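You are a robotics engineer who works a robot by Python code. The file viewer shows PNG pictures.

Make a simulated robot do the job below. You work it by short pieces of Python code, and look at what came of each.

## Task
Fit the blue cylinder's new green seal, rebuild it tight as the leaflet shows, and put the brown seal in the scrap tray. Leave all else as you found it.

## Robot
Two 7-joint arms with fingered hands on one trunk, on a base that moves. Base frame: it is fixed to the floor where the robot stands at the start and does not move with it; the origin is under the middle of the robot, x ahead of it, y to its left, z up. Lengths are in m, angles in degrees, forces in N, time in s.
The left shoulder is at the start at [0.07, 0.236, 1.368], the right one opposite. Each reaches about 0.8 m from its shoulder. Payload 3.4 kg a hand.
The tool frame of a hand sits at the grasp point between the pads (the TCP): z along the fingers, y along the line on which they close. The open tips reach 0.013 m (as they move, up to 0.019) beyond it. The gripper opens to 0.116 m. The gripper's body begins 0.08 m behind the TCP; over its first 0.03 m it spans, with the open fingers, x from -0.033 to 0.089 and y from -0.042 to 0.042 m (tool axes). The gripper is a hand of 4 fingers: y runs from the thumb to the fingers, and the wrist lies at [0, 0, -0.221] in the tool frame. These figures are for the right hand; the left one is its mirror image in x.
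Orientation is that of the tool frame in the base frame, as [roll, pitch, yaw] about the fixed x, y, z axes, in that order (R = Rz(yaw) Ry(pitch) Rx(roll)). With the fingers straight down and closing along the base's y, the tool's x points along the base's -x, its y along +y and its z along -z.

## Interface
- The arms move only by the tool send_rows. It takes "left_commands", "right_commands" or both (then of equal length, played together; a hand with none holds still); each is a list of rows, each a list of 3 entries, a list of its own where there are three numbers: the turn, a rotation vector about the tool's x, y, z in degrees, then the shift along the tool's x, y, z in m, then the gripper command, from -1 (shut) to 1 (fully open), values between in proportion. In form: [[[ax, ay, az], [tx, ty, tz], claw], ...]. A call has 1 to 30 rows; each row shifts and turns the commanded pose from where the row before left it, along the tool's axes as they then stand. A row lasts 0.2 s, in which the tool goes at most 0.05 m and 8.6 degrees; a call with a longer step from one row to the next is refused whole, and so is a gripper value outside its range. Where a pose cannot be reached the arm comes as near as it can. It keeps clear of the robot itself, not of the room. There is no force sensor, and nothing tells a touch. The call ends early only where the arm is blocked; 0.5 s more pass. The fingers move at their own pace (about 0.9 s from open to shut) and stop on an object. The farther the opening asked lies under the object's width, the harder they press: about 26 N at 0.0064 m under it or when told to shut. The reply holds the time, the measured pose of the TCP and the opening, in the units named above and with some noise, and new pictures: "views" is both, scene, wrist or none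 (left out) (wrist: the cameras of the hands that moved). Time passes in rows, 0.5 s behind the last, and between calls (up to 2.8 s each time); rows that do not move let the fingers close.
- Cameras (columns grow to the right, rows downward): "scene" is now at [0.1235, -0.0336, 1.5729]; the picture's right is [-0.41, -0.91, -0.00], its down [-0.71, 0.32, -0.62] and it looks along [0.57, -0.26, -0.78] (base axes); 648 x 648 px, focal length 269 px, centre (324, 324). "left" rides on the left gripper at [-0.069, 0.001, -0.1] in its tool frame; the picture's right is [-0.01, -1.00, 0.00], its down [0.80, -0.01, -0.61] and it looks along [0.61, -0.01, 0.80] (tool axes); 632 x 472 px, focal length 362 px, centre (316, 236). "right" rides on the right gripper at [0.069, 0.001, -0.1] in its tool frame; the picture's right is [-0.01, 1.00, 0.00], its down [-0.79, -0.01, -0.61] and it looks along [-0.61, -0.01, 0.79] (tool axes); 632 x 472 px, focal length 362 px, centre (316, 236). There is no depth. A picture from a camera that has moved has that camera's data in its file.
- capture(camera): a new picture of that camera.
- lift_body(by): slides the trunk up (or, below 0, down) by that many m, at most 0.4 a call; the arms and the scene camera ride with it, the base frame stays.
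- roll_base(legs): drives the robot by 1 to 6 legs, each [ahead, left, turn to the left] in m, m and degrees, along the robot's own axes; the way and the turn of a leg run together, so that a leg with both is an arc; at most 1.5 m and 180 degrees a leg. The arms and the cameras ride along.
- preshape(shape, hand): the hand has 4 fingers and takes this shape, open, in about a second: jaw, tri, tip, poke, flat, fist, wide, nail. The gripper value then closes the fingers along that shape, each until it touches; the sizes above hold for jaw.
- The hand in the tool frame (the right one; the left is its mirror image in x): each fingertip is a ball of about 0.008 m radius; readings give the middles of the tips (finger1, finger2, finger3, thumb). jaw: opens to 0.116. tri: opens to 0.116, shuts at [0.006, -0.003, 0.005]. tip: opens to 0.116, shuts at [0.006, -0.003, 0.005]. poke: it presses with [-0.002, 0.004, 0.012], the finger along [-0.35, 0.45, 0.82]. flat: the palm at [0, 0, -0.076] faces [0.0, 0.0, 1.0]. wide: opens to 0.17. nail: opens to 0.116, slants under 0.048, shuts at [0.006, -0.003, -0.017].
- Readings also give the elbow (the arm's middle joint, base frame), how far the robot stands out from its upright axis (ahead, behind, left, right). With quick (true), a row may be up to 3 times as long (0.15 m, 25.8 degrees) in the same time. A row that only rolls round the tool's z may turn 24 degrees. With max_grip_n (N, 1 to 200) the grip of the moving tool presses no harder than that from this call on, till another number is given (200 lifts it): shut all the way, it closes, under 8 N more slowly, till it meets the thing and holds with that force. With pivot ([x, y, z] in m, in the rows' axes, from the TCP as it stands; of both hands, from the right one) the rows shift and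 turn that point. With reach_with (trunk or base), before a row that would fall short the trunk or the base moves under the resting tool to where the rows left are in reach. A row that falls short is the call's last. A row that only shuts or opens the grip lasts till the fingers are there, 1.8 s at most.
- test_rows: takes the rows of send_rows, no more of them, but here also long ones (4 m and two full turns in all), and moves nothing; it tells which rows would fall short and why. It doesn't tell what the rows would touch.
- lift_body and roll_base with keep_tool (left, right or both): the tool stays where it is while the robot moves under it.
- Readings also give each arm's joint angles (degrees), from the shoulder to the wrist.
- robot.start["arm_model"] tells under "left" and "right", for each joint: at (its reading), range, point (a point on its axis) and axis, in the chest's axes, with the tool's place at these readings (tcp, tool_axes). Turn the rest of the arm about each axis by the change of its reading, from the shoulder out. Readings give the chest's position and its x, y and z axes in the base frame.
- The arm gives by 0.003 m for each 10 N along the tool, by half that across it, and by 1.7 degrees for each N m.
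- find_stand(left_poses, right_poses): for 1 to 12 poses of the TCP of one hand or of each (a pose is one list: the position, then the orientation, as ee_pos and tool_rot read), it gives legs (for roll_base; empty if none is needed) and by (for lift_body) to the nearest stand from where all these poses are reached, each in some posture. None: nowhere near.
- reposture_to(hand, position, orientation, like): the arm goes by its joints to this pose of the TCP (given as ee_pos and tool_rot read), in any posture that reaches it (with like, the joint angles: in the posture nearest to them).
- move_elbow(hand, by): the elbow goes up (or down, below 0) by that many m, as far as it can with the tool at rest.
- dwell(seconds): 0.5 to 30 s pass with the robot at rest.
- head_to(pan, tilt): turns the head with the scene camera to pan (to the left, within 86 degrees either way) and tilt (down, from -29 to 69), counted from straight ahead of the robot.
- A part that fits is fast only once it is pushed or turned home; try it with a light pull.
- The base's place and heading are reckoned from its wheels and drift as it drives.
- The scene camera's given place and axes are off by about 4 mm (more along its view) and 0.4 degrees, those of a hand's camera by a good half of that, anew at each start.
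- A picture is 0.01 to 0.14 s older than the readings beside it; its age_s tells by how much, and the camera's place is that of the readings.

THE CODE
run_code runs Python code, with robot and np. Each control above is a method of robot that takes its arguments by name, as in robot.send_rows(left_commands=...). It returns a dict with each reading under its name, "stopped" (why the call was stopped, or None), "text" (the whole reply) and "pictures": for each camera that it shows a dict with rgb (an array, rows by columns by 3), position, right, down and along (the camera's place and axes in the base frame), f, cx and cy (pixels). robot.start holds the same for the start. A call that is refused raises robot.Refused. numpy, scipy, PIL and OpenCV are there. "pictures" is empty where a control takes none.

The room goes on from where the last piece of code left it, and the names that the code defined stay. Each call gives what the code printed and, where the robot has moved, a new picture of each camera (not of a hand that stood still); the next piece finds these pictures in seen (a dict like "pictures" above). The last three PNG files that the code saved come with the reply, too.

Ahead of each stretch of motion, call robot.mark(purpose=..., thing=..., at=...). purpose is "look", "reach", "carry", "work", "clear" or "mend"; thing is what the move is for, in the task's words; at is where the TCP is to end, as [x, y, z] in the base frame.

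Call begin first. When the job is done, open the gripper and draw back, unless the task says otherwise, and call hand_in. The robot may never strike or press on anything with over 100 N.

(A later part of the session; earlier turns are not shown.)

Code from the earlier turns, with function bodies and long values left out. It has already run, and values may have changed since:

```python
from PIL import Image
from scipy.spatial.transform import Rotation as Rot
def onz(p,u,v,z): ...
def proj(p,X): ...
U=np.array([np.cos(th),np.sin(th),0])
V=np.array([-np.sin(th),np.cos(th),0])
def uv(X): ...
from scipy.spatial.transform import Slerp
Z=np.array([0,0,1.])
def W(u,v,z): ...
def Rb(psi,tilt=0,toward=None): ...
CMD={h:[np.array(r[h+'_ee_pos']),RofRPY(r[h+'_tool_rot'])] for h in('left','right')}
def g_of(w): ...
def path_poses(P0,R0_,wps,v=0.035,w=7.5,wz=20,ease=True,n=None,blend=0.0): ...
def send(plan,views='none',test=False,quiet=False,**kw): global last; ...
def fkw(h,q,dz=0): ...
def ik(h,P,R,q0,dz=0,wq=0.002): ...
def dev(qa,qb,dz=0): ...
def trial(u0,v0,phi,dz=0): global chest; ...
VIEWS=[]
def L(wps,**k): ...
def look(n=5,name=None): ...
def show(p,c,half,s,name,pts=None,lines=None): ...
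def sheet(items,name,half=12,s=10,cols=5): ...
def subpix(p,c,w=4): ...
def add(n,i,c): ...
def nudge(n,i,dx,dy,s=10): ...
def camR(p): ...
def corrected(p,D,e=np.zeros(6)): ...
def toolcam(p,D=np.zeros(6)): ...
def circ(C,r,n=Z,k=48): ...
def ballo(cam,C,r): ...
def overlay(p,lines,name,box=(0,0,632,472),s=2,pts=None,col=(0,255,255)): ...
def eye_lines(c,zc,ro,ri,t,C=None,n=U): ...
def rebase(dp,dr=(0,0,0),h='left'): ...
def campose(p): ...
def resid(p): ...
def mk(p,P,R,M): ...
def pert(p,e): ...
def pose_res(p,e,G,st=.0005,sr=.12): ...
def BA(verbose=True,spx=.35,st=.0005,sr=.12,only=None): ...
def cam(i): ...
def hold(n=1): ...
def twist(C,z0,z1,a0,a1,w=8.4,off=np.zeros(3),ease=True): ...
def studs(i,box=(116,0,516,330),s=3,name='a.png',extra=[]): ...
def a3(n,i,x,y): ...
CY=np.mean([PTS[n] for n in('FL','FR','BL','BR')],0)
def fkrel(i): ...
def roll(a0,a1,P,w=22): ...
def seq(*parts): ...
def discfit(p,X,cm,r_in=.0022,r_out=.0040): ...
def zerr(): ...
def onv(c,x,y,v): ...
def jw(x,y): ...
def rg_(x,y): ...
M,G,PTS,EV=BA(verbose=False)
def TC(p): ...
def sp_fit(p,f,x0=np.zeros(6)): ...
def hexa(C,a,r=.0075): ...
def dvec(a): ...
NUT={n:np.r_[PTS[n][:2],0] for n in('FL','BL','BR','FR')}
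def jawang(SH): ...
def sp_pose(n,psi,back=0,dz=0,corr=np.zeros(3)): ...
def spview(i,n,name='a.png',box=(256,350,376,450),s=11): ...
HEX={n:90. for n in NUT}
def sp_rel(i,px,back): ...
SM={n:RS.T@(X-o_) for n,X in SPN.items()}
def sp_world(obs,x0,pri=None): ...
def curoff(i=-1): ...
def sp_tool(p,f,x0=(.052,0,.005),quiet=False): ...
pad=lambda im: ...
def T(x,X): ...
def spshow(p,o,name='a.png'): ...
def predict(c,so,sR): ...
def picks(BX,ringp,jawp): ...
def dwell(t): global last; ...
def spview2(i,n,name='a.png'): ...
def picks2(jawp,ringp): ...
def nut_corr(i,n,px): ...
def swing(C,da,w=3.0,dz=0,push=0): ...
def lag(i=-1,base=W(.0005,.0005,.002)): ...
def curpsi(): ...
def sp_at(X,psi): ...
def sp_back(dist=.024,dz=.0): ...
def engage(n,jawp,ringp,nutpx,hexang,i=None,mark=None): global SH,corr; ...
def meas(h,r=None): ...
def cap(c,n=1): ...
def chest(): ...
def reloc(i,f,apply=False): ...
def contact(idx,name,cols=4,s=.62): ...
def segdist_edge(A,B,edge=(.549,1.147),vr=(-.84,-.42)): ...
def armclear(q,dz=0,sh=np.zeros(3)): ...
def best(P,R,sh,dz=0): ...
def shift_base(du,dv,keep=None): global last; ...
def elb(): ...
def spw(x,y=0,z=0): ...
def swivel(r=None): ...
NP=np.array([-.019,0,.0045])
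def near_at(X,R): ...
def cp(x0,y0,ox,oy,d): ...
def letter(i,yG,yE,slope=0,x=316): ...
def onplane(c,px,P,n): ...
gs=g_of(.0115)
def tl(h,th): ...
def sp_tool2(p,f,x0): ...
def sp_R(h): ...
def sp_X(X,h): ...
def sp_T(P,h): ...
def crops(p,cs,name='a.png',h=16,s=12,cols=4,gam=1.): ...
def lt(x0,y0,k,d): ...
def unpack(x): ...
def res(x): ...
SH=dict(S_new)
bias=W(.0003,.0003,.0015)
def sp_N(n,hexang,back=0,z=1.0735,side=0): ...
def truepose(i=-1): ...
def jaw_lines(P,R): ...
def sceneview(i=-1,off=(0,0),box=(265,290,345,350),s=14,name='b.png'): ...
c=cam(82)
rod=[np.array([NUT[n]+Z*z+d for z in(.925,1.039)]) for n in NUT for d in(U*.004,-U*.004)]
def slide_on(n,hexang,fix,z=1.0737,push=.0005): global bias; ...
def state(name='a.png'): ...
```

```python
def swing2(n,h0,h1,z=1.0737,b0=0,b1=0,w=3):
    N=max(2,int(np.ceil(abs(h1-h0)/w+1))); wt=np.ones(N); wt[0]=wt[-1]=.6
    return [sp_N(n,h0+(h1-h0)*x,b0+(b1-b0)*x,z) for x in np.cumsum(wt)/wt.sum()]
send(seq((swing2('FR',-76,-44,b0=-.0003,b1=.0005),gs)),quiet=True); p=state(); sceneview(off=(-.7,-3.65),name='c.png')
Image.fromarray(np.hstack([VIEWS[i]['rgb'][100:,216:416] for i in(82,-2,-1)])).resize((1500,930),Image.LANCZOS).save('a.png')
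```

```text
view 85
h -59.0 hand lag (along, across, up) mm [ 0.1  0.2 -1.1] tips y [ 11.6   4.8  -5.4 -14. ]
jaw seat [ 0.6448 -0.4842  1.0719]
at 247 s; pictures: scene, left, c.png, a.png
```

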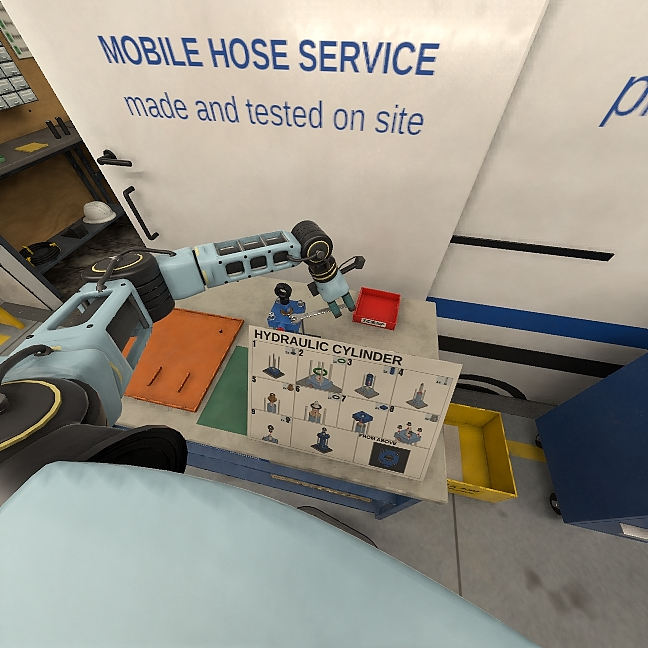

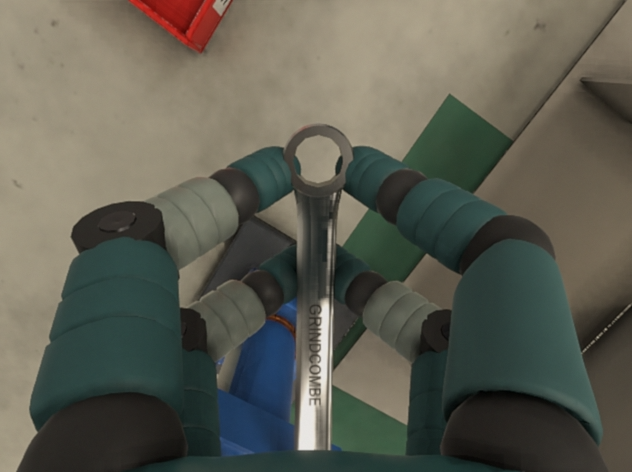

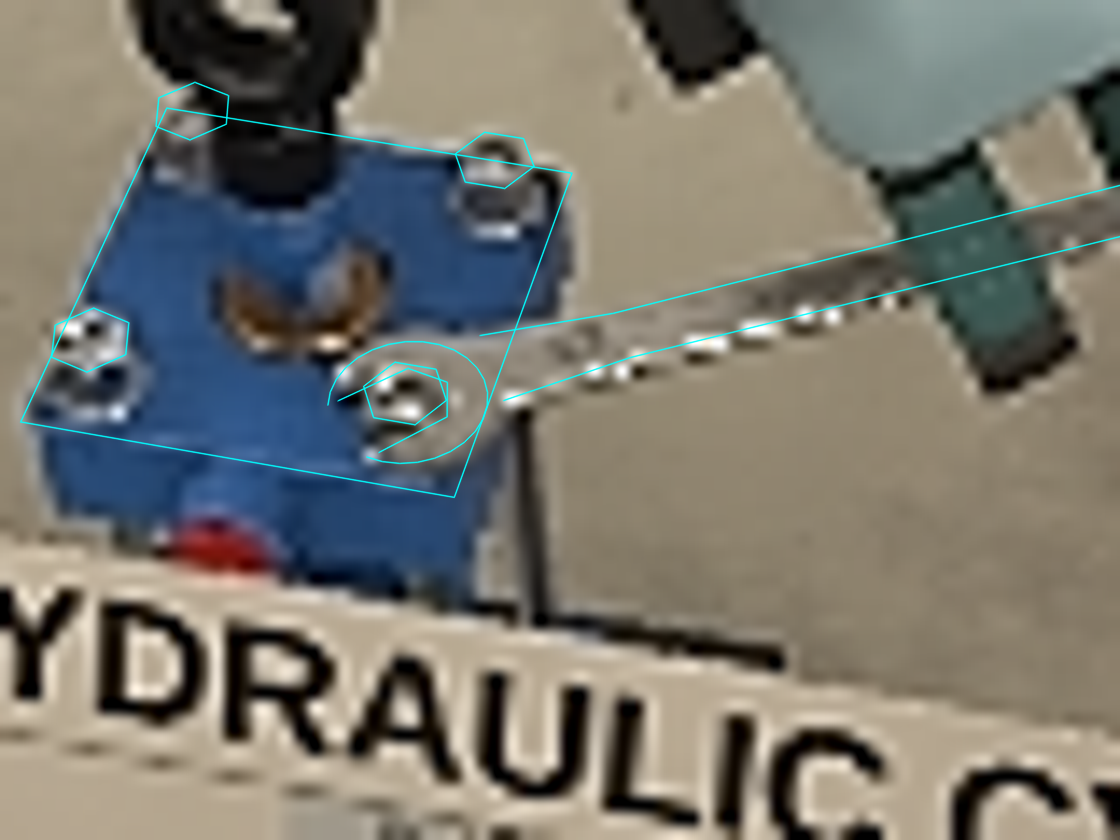

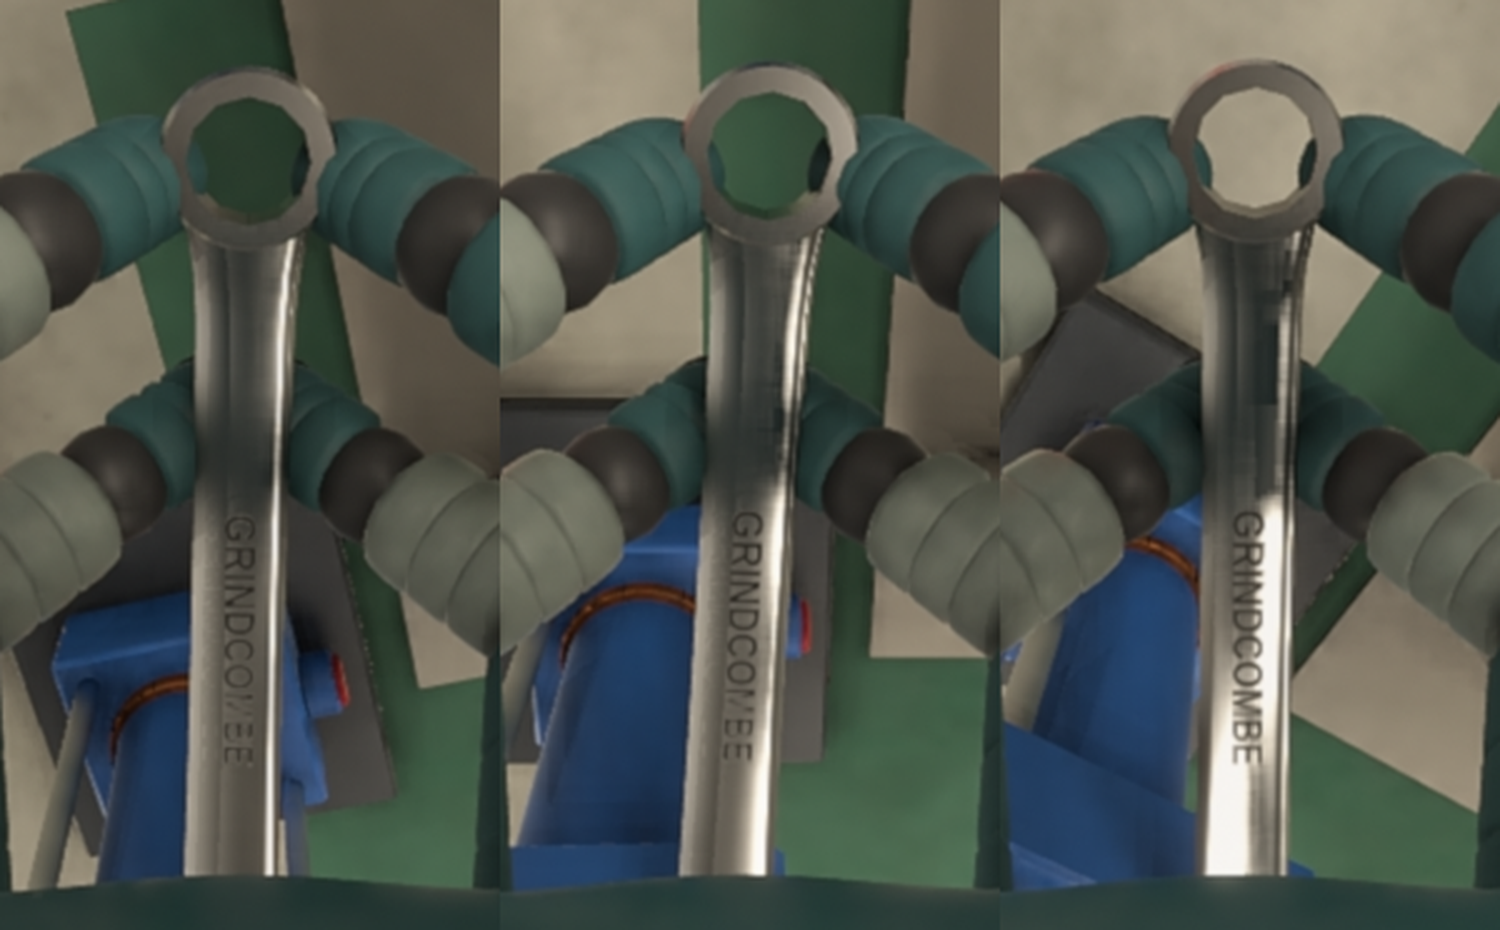

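```python
HEX['FR']=132
robot.mark(purpose='reach',thing='back-right flange nut, with the spanner',at=sp_N('BR',-90,.027)[0].tolist())
a=path_poses(*CMD['left'],[sp_N('FR',-44,.022,1.0745)],n=3,ease=False)
mid=sp_X(W(.678,-.515,1.075)-bias,-78)
b=path_poses(*a[-1],[mid,sp_N('BR',-90,.027,1.0745)],v=.02,w=7,blend=.8)
send(seq((a+b+b[-1:],gs))); p=state(); sceneview(off=(-.7,-3.65),name='b.png')
p['load']=20; c=cam(len(VIEWS)-1)
overlay(c,[proj(c,r) for r in rod]+[proj(c,circ(CY+Z*.9305,.028))],'a.png',(220,115,420,460),4)
```

```text
left uvz [ 0.6704 -0.6352  1.0632] err mm [-2.7 -0.9 -1.5] rot err [-0.09  0.08 -0.08] w 0.0161 q [68.6, 38.2, -75.3, 79.6, -90.4, 76.1, -143.8] chest z 1.3699 
view 86
h -105.0 hand lag (along, across, up) mm [-1.3 -1.4 -1.4] tips y [ 11.6   4.8  -5.4 -14. ]
jaw seat [ 0.7002 -0.5098  1.0729]
at 250 s; pictures: scene, left, b.png, a.png
```

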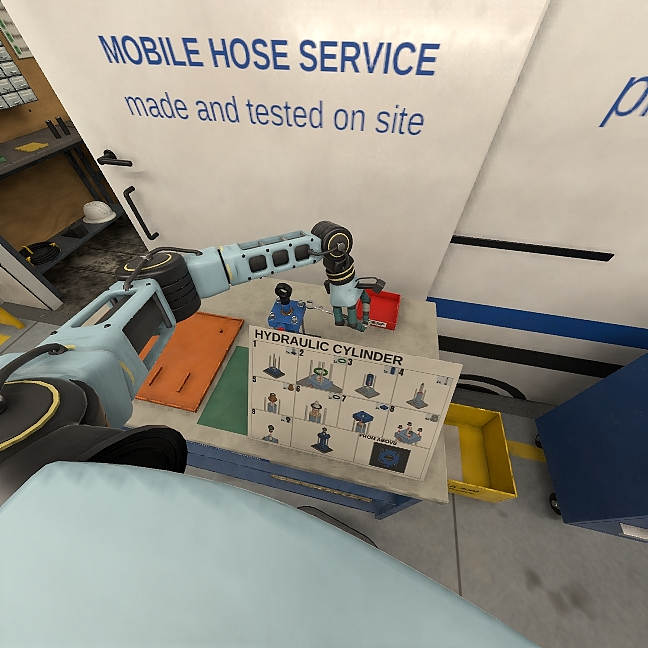

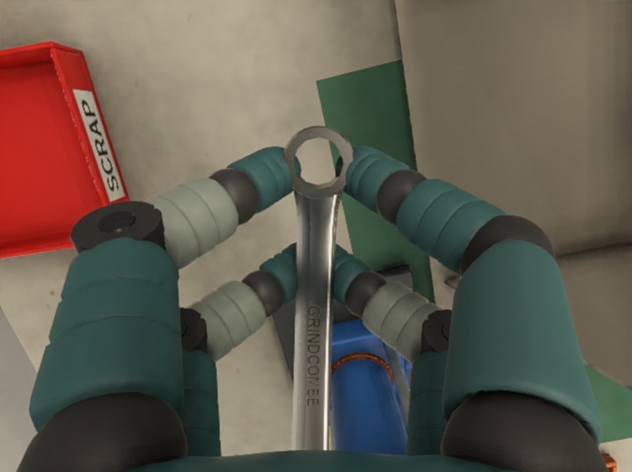

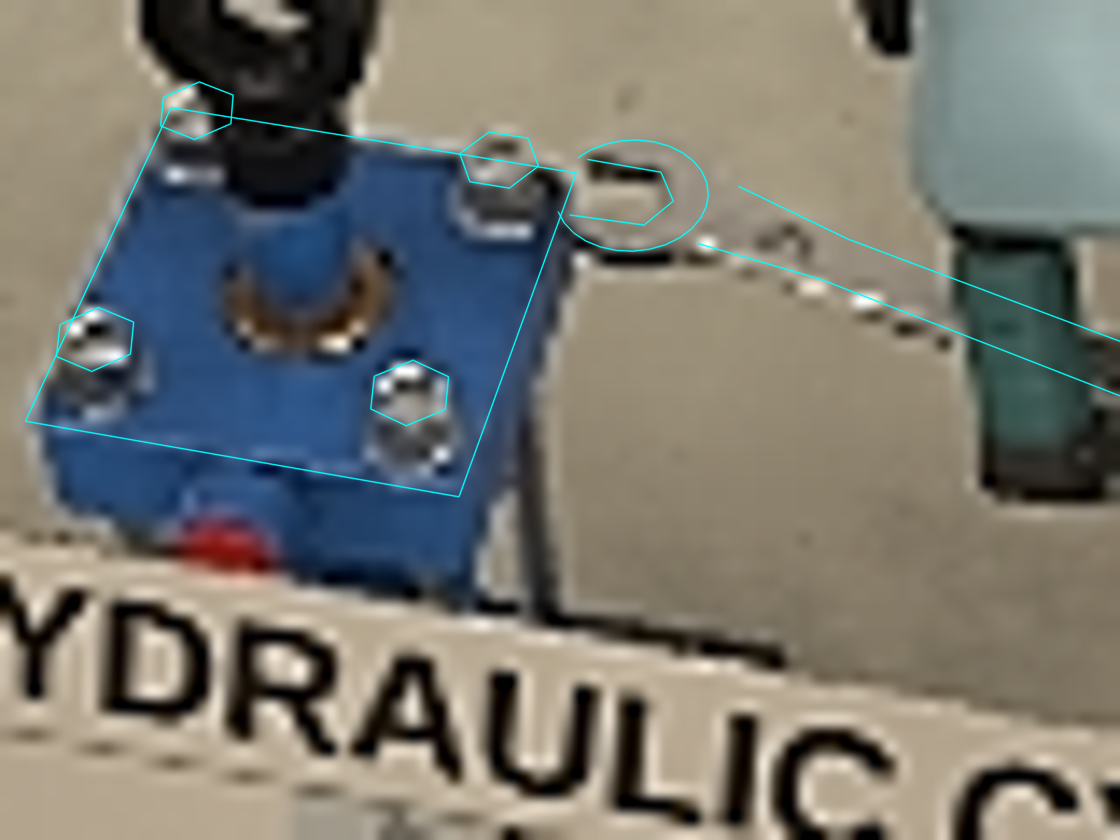

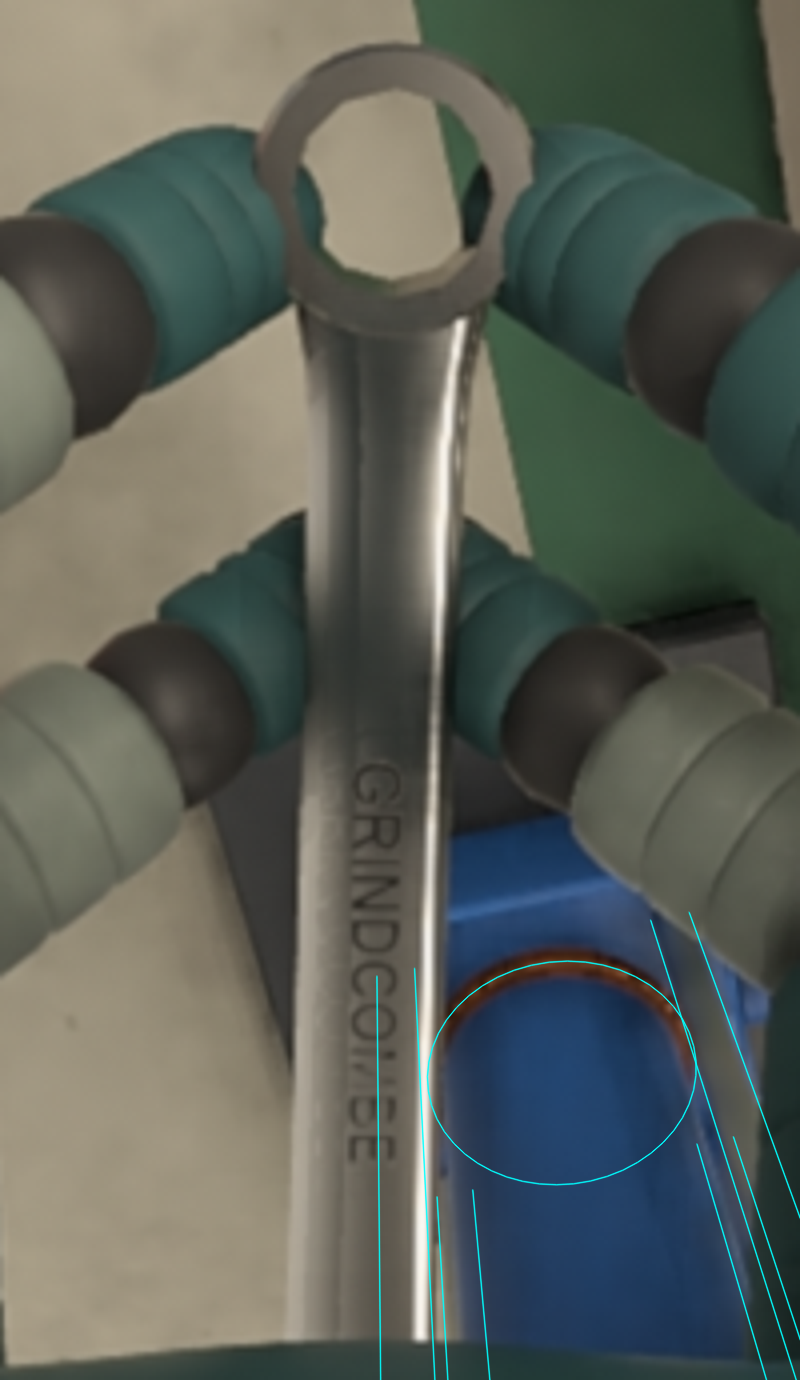

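```python
robot.mark(purpose='work',thing='loosen the back-right flange nut with the spanner',at=sp_N('BR',-45)[0].tolist())
slide_on('BR',-90,W(-.0008,0,0),push=.0003)
send(seq((swing2('BR',-90,-76,b0=-.0003,b1=0),gs)),quiet=True); p=state(); sceneview(off=(-.7,-3.65),name='c.png')
Image.fromarray(np.hstack([VIEWS[i]['rgb'][100:,216:416] for i in(-2,-1)])).resize((1000,930),Image.LANCZOS).save('a.png')
```

```text
bias [-3.4 -1.2 -0.9]
view 87
h -91.0 hand lag (along, across, up) mm [1.6 1.  2.4] tips y [ 11.6   4.8  -4.9 -14. ]
jaw seat [ 0.7033 -0.4859  1.0754]
at 253 s; pictures: scene, left, c.png, a.png
```

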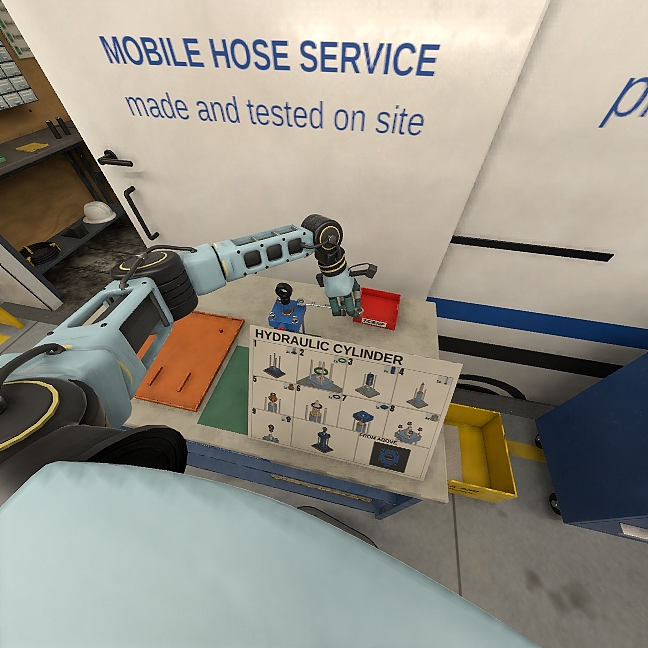

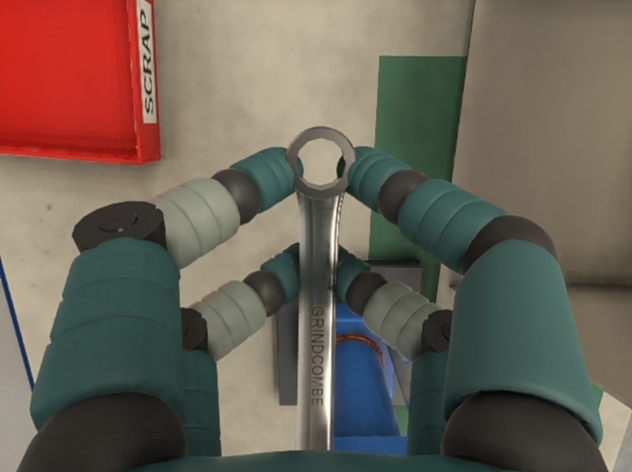

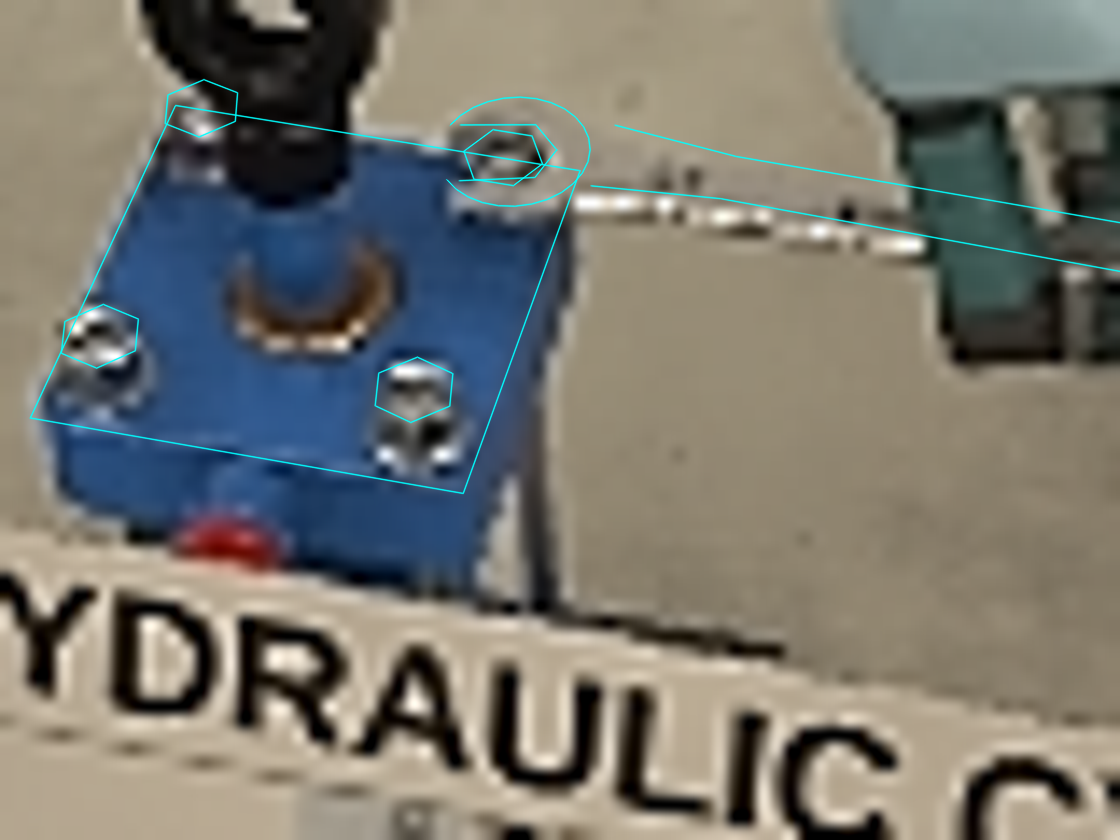

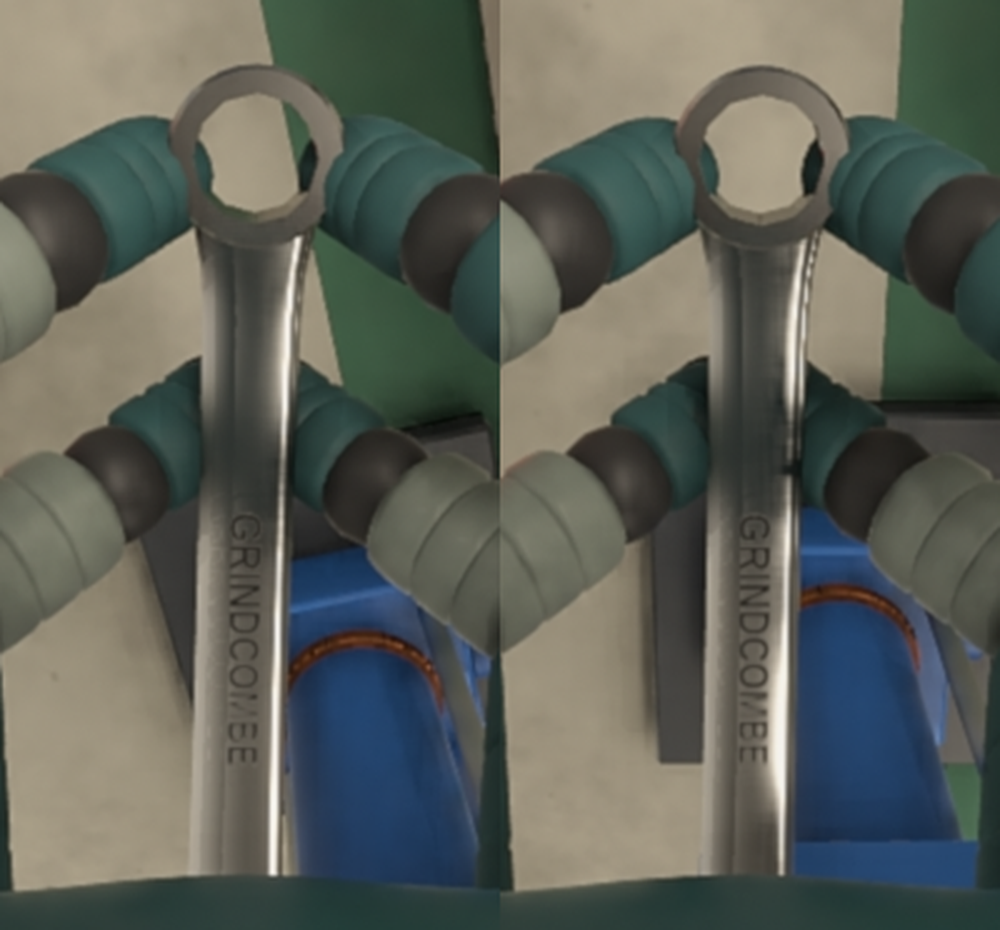

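```python
bias=bias+W(.001,-.0005,.0012)
send(seq((swing2('BR',-76,-42,b0=0,b1=.0003),gs)),quiet=True); p=state(); sceneview(off=(-.7,-3.65),name='c.png')
Image.fromarray(np.hstack([VIEWS[i]['rgb'][100:,216:416] for i in(-2,-1)])).resize((1000,930),Image.LANCZOS).save('a.png')
```

```text
view 88
h -57.0 hand lag (along, across, up) mm [2.  1.1 0.3] tips y [ 11.6   4.8  -4.9 -14.2]
jaw seat [ 0.7037 -0.4855  1.0733]
at 257 s; pictures: scene, left, c.png, a.png
```

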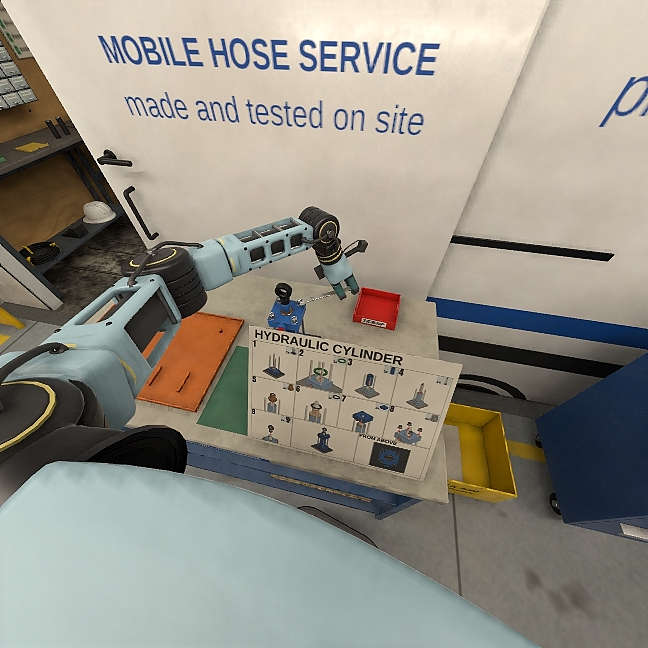

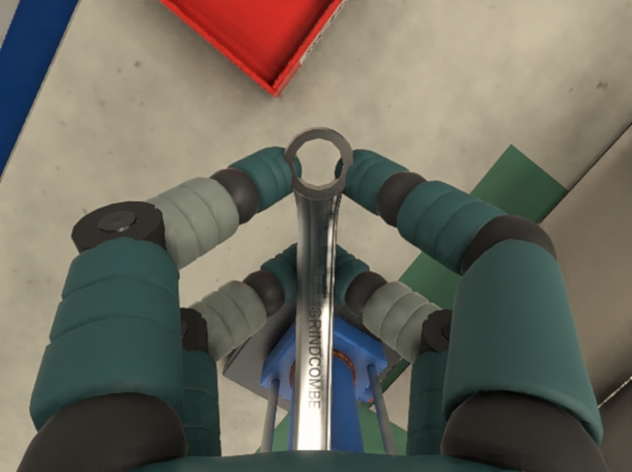

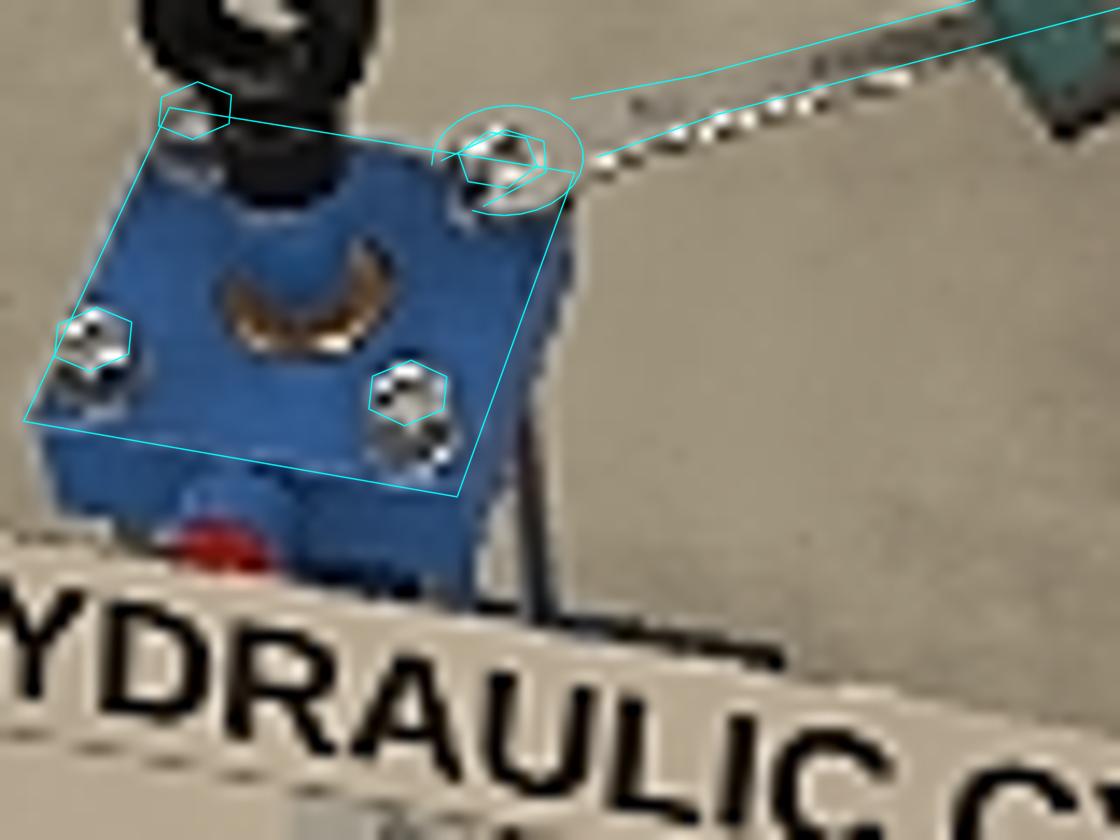

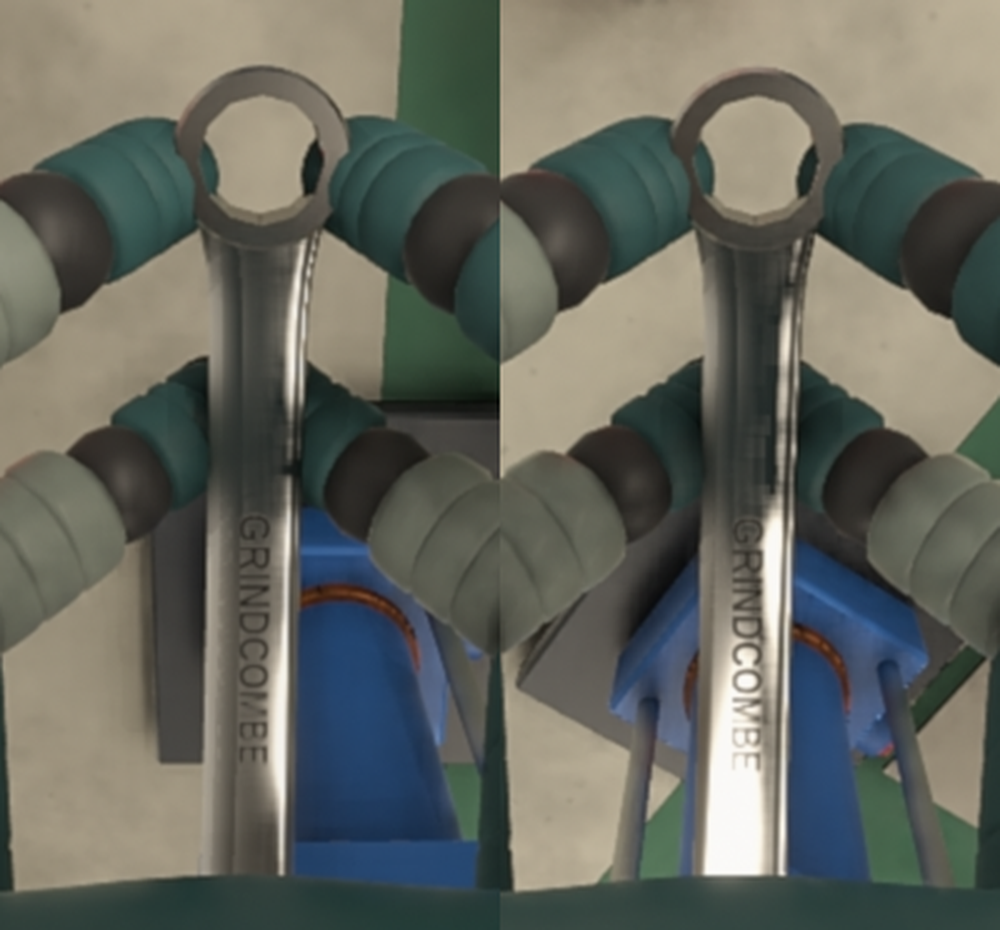

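```python
HEX['BR']=135
robot.mark(purpose='carry',thing='spanner, to the tray rails',at=W(.5,-.063,.91).tolist())
a=path_poses(*CMD['left'],[sp_N('BR',-42,.022,1.0745)],n=3,ease=False)
P,R=a[-1]
b=path_poses(*a[-1],[(P+W(.002,-.006,.05),R),sp_T(W(.74,-.58,1.195),-42),sp_T(W(.615,-.455,1.21),0)],v=.028,w=7,blend=1.2)
print([uv(P+R@SH['nut']).round(3).tolist() for P,R in b])
send(seq((a+b+b[-1:],gs))); p=look(6,'a.png'); bk=crops(p,[(274,41),(365,44),(274,135),(358,138)],'b.png')
```

```text
[[0.72, -0.499, 1.086], [0.72, -0.5, 1.107], [0.711, -0.5, 1.131], [0.693, -0.5, 1.152], [0.672, -0.498, 1.173], [0.651, -0.495, 1.191], [0.628, -0.491, 1.202], [0.602, -0.486, 1.207], [0.577, -0.48, 1.21], [0.553, -0.474, 1.212], [0.531, -0.469, 1.214], [0.511, -0.465, 1.216], [0.494, -0.461, 1.218], [0.486, -0.459, 1.219]]
left uvz [ 0.6132 -0.457   1.211 ] err mm [-1.8 -2.   1. ] rot err [-0.26 -0.17 -0.25] w 0.0154 q [78.4, 76.6, -67.6, 128.1, -103.2, 90.9, -26.6] chest z 1.37 
view 89
at 261 s; pictures: scene, left, a.png, b.png
```

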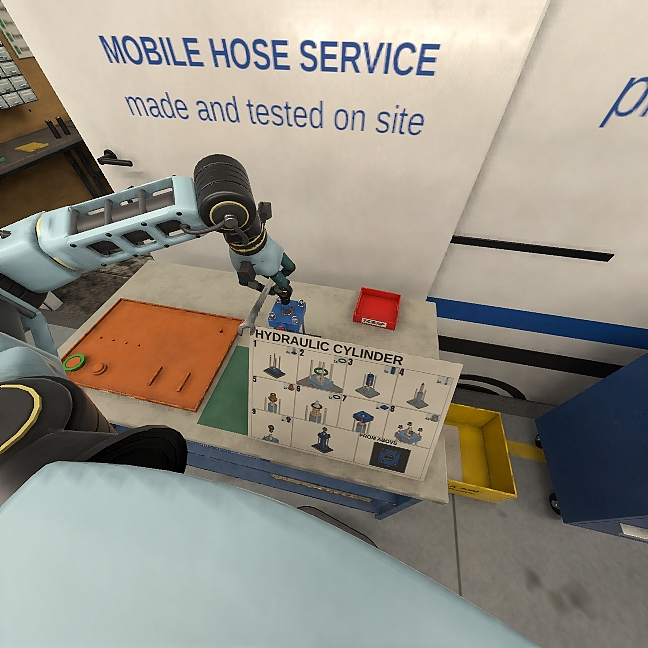

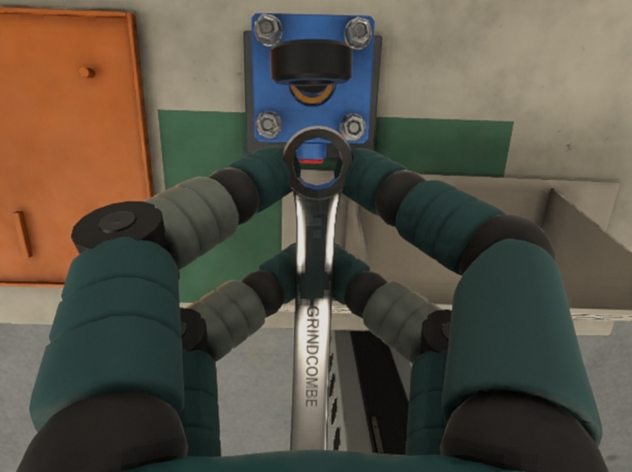

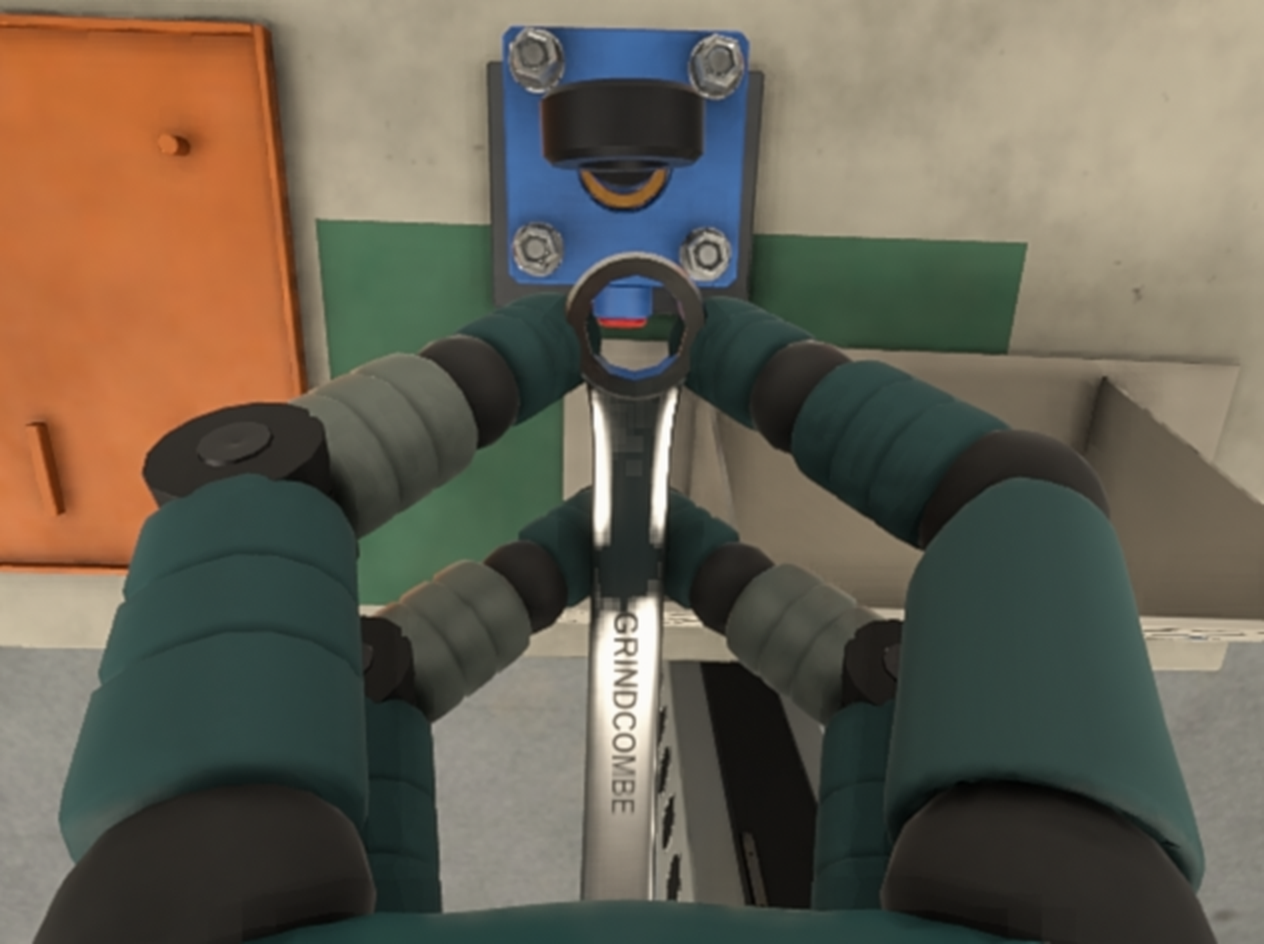

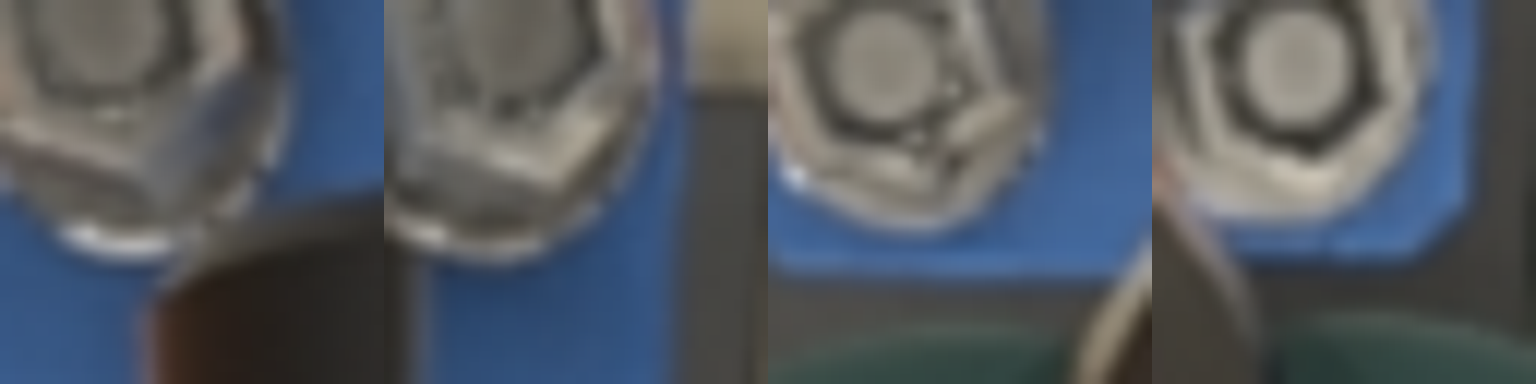

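```python
bk=crops(VIEWS[89],[(267,27),(359,30),(268,124),(354,127)],'b.png')
bias=W(0,.001,0)
t=sp_X(W(.500,-.1945,.9135)+dvec(0)*.0037-bias,90); print(uv(t[0]))
wps=[sp_T(W(.60,-.34,1.205),25),sp_T(W(.55,-.20,1.14),55),sp_T(W(.505,-.075,.98),87),t]
poses=path_poses(*CMD['left'],wps,v=.03,w=7,blend=2)
send(seq((poses,gs))); p=look(6,'a.png'); P,R=truepose(); print('seat',uv(P+R@SH['nut']),'tips',[uv(P+R@np.array(x)).round(4) for x in p['tips']])
```

```text
[ 0.4999 -0.0664  0.9044]
left uvz [ 0.5012 -0.0683  0.904 ] err mm [ 1.4 -1.9 -0.4] rot err [-0.21  0.39 -0.35] w 0.0154 q [57.1, 90.2, -109.9, 82.6, -110.5, 41.9, 24.7] chest z 1.372 
view 90
seat [ 0.5035 -0.198   0.9132] tips [array([ 0.4887, -0.05  ,  0.9066]), array([ 0.4962, -0.0879,  0.8976]), array([ 0.5059, -0.0865,  0.8976]), array([ 0.5145, -0.0507,  0.9067])]
at 266 s; pictures: scene, left, b.png, a.png
```

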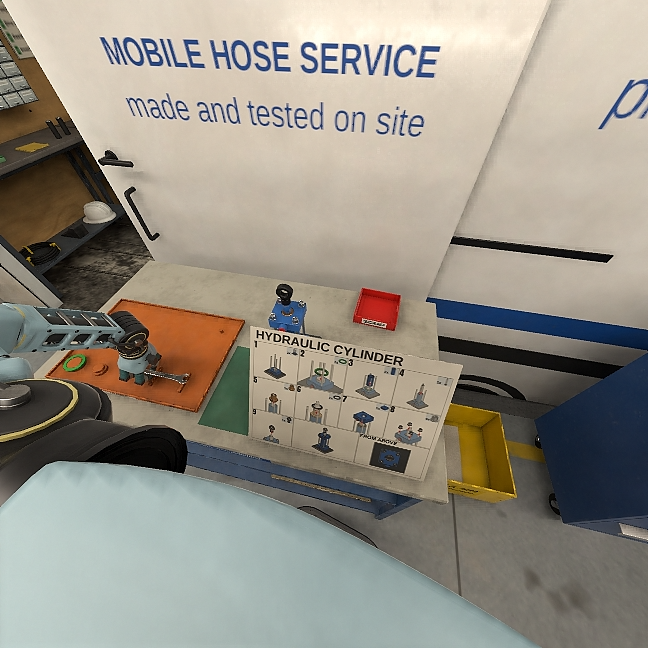

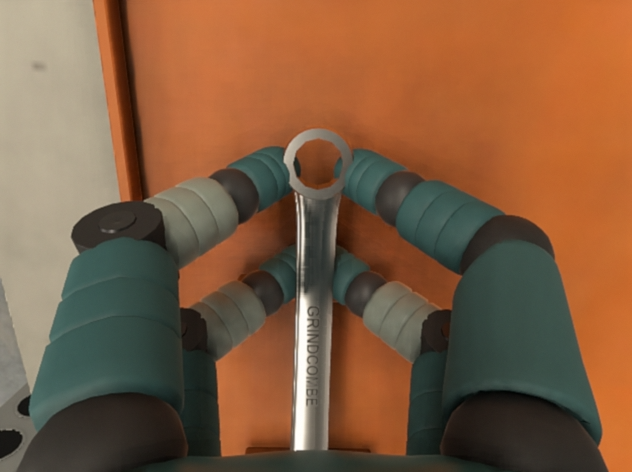

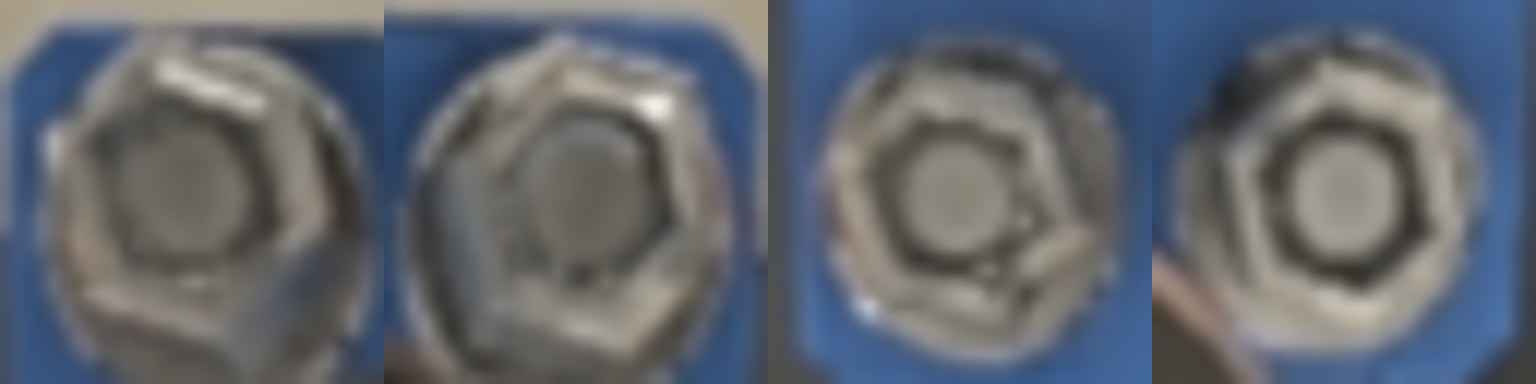

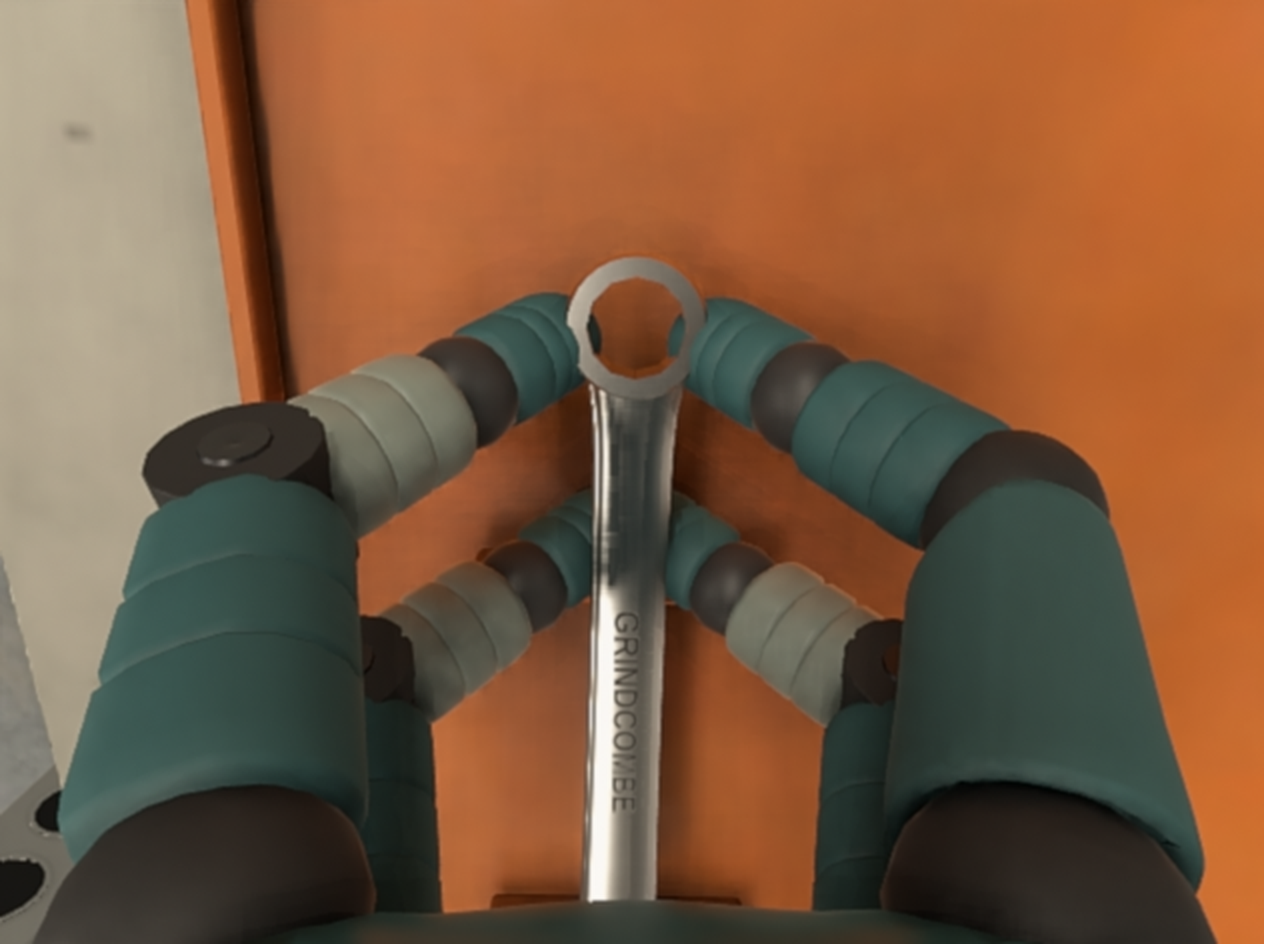

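```python
P0,R0c=CMD['left']; X0=P0+R0c@NP+W(-.002,.005,-.0015); R1=Rb(90); sl=Slerp([0,1],Rot.from_matrix(np.array([R0c,R1])))
ps=[(X0-R0c@NP,R0c)]; g1=g_of(.0165)
dn=[]
for s in(.2,.5,.8,1):
    R=sl([s]).as_matrix()[0]; dn.append((X0-Z*.0095*s-R@NP,R))
send(seq((ps,gs),(ps,g1),(dn,g1),(dn[-1:],g_of(.034)))); 
robot.mark(purpose='clear',thing='spanner, left on the rails',at=(dn[-1][0]+Z*.03).tolist())
L([(dn[-1][0]+Z*.03,R1)],n=2); p=look(4,'a.png')
```

```text
left uvz [ 0.4981 -0.0624  0.899 ] err mm [ 0.7 -1.3 -1.1] rot err [-0.34 -0.13 -0.27] w 0.0352 q [53.9, 87.5, -110.0, 63.8, -58.1, 40.8, -26.1] chest z 1.372 
left uvz [ 0.4987 -0.0632  0.9286] err mm [ 1.3 -2.2 -1.5] rot err [-0.26 -0.25 -0.27] w 0.0344 q [56.4, 93.3, -106.7, 70.0, -65.2, 44.4, -21.9] chest z 1.3723 
view 91
at 269 s; pictures: scene, left, a.png
```

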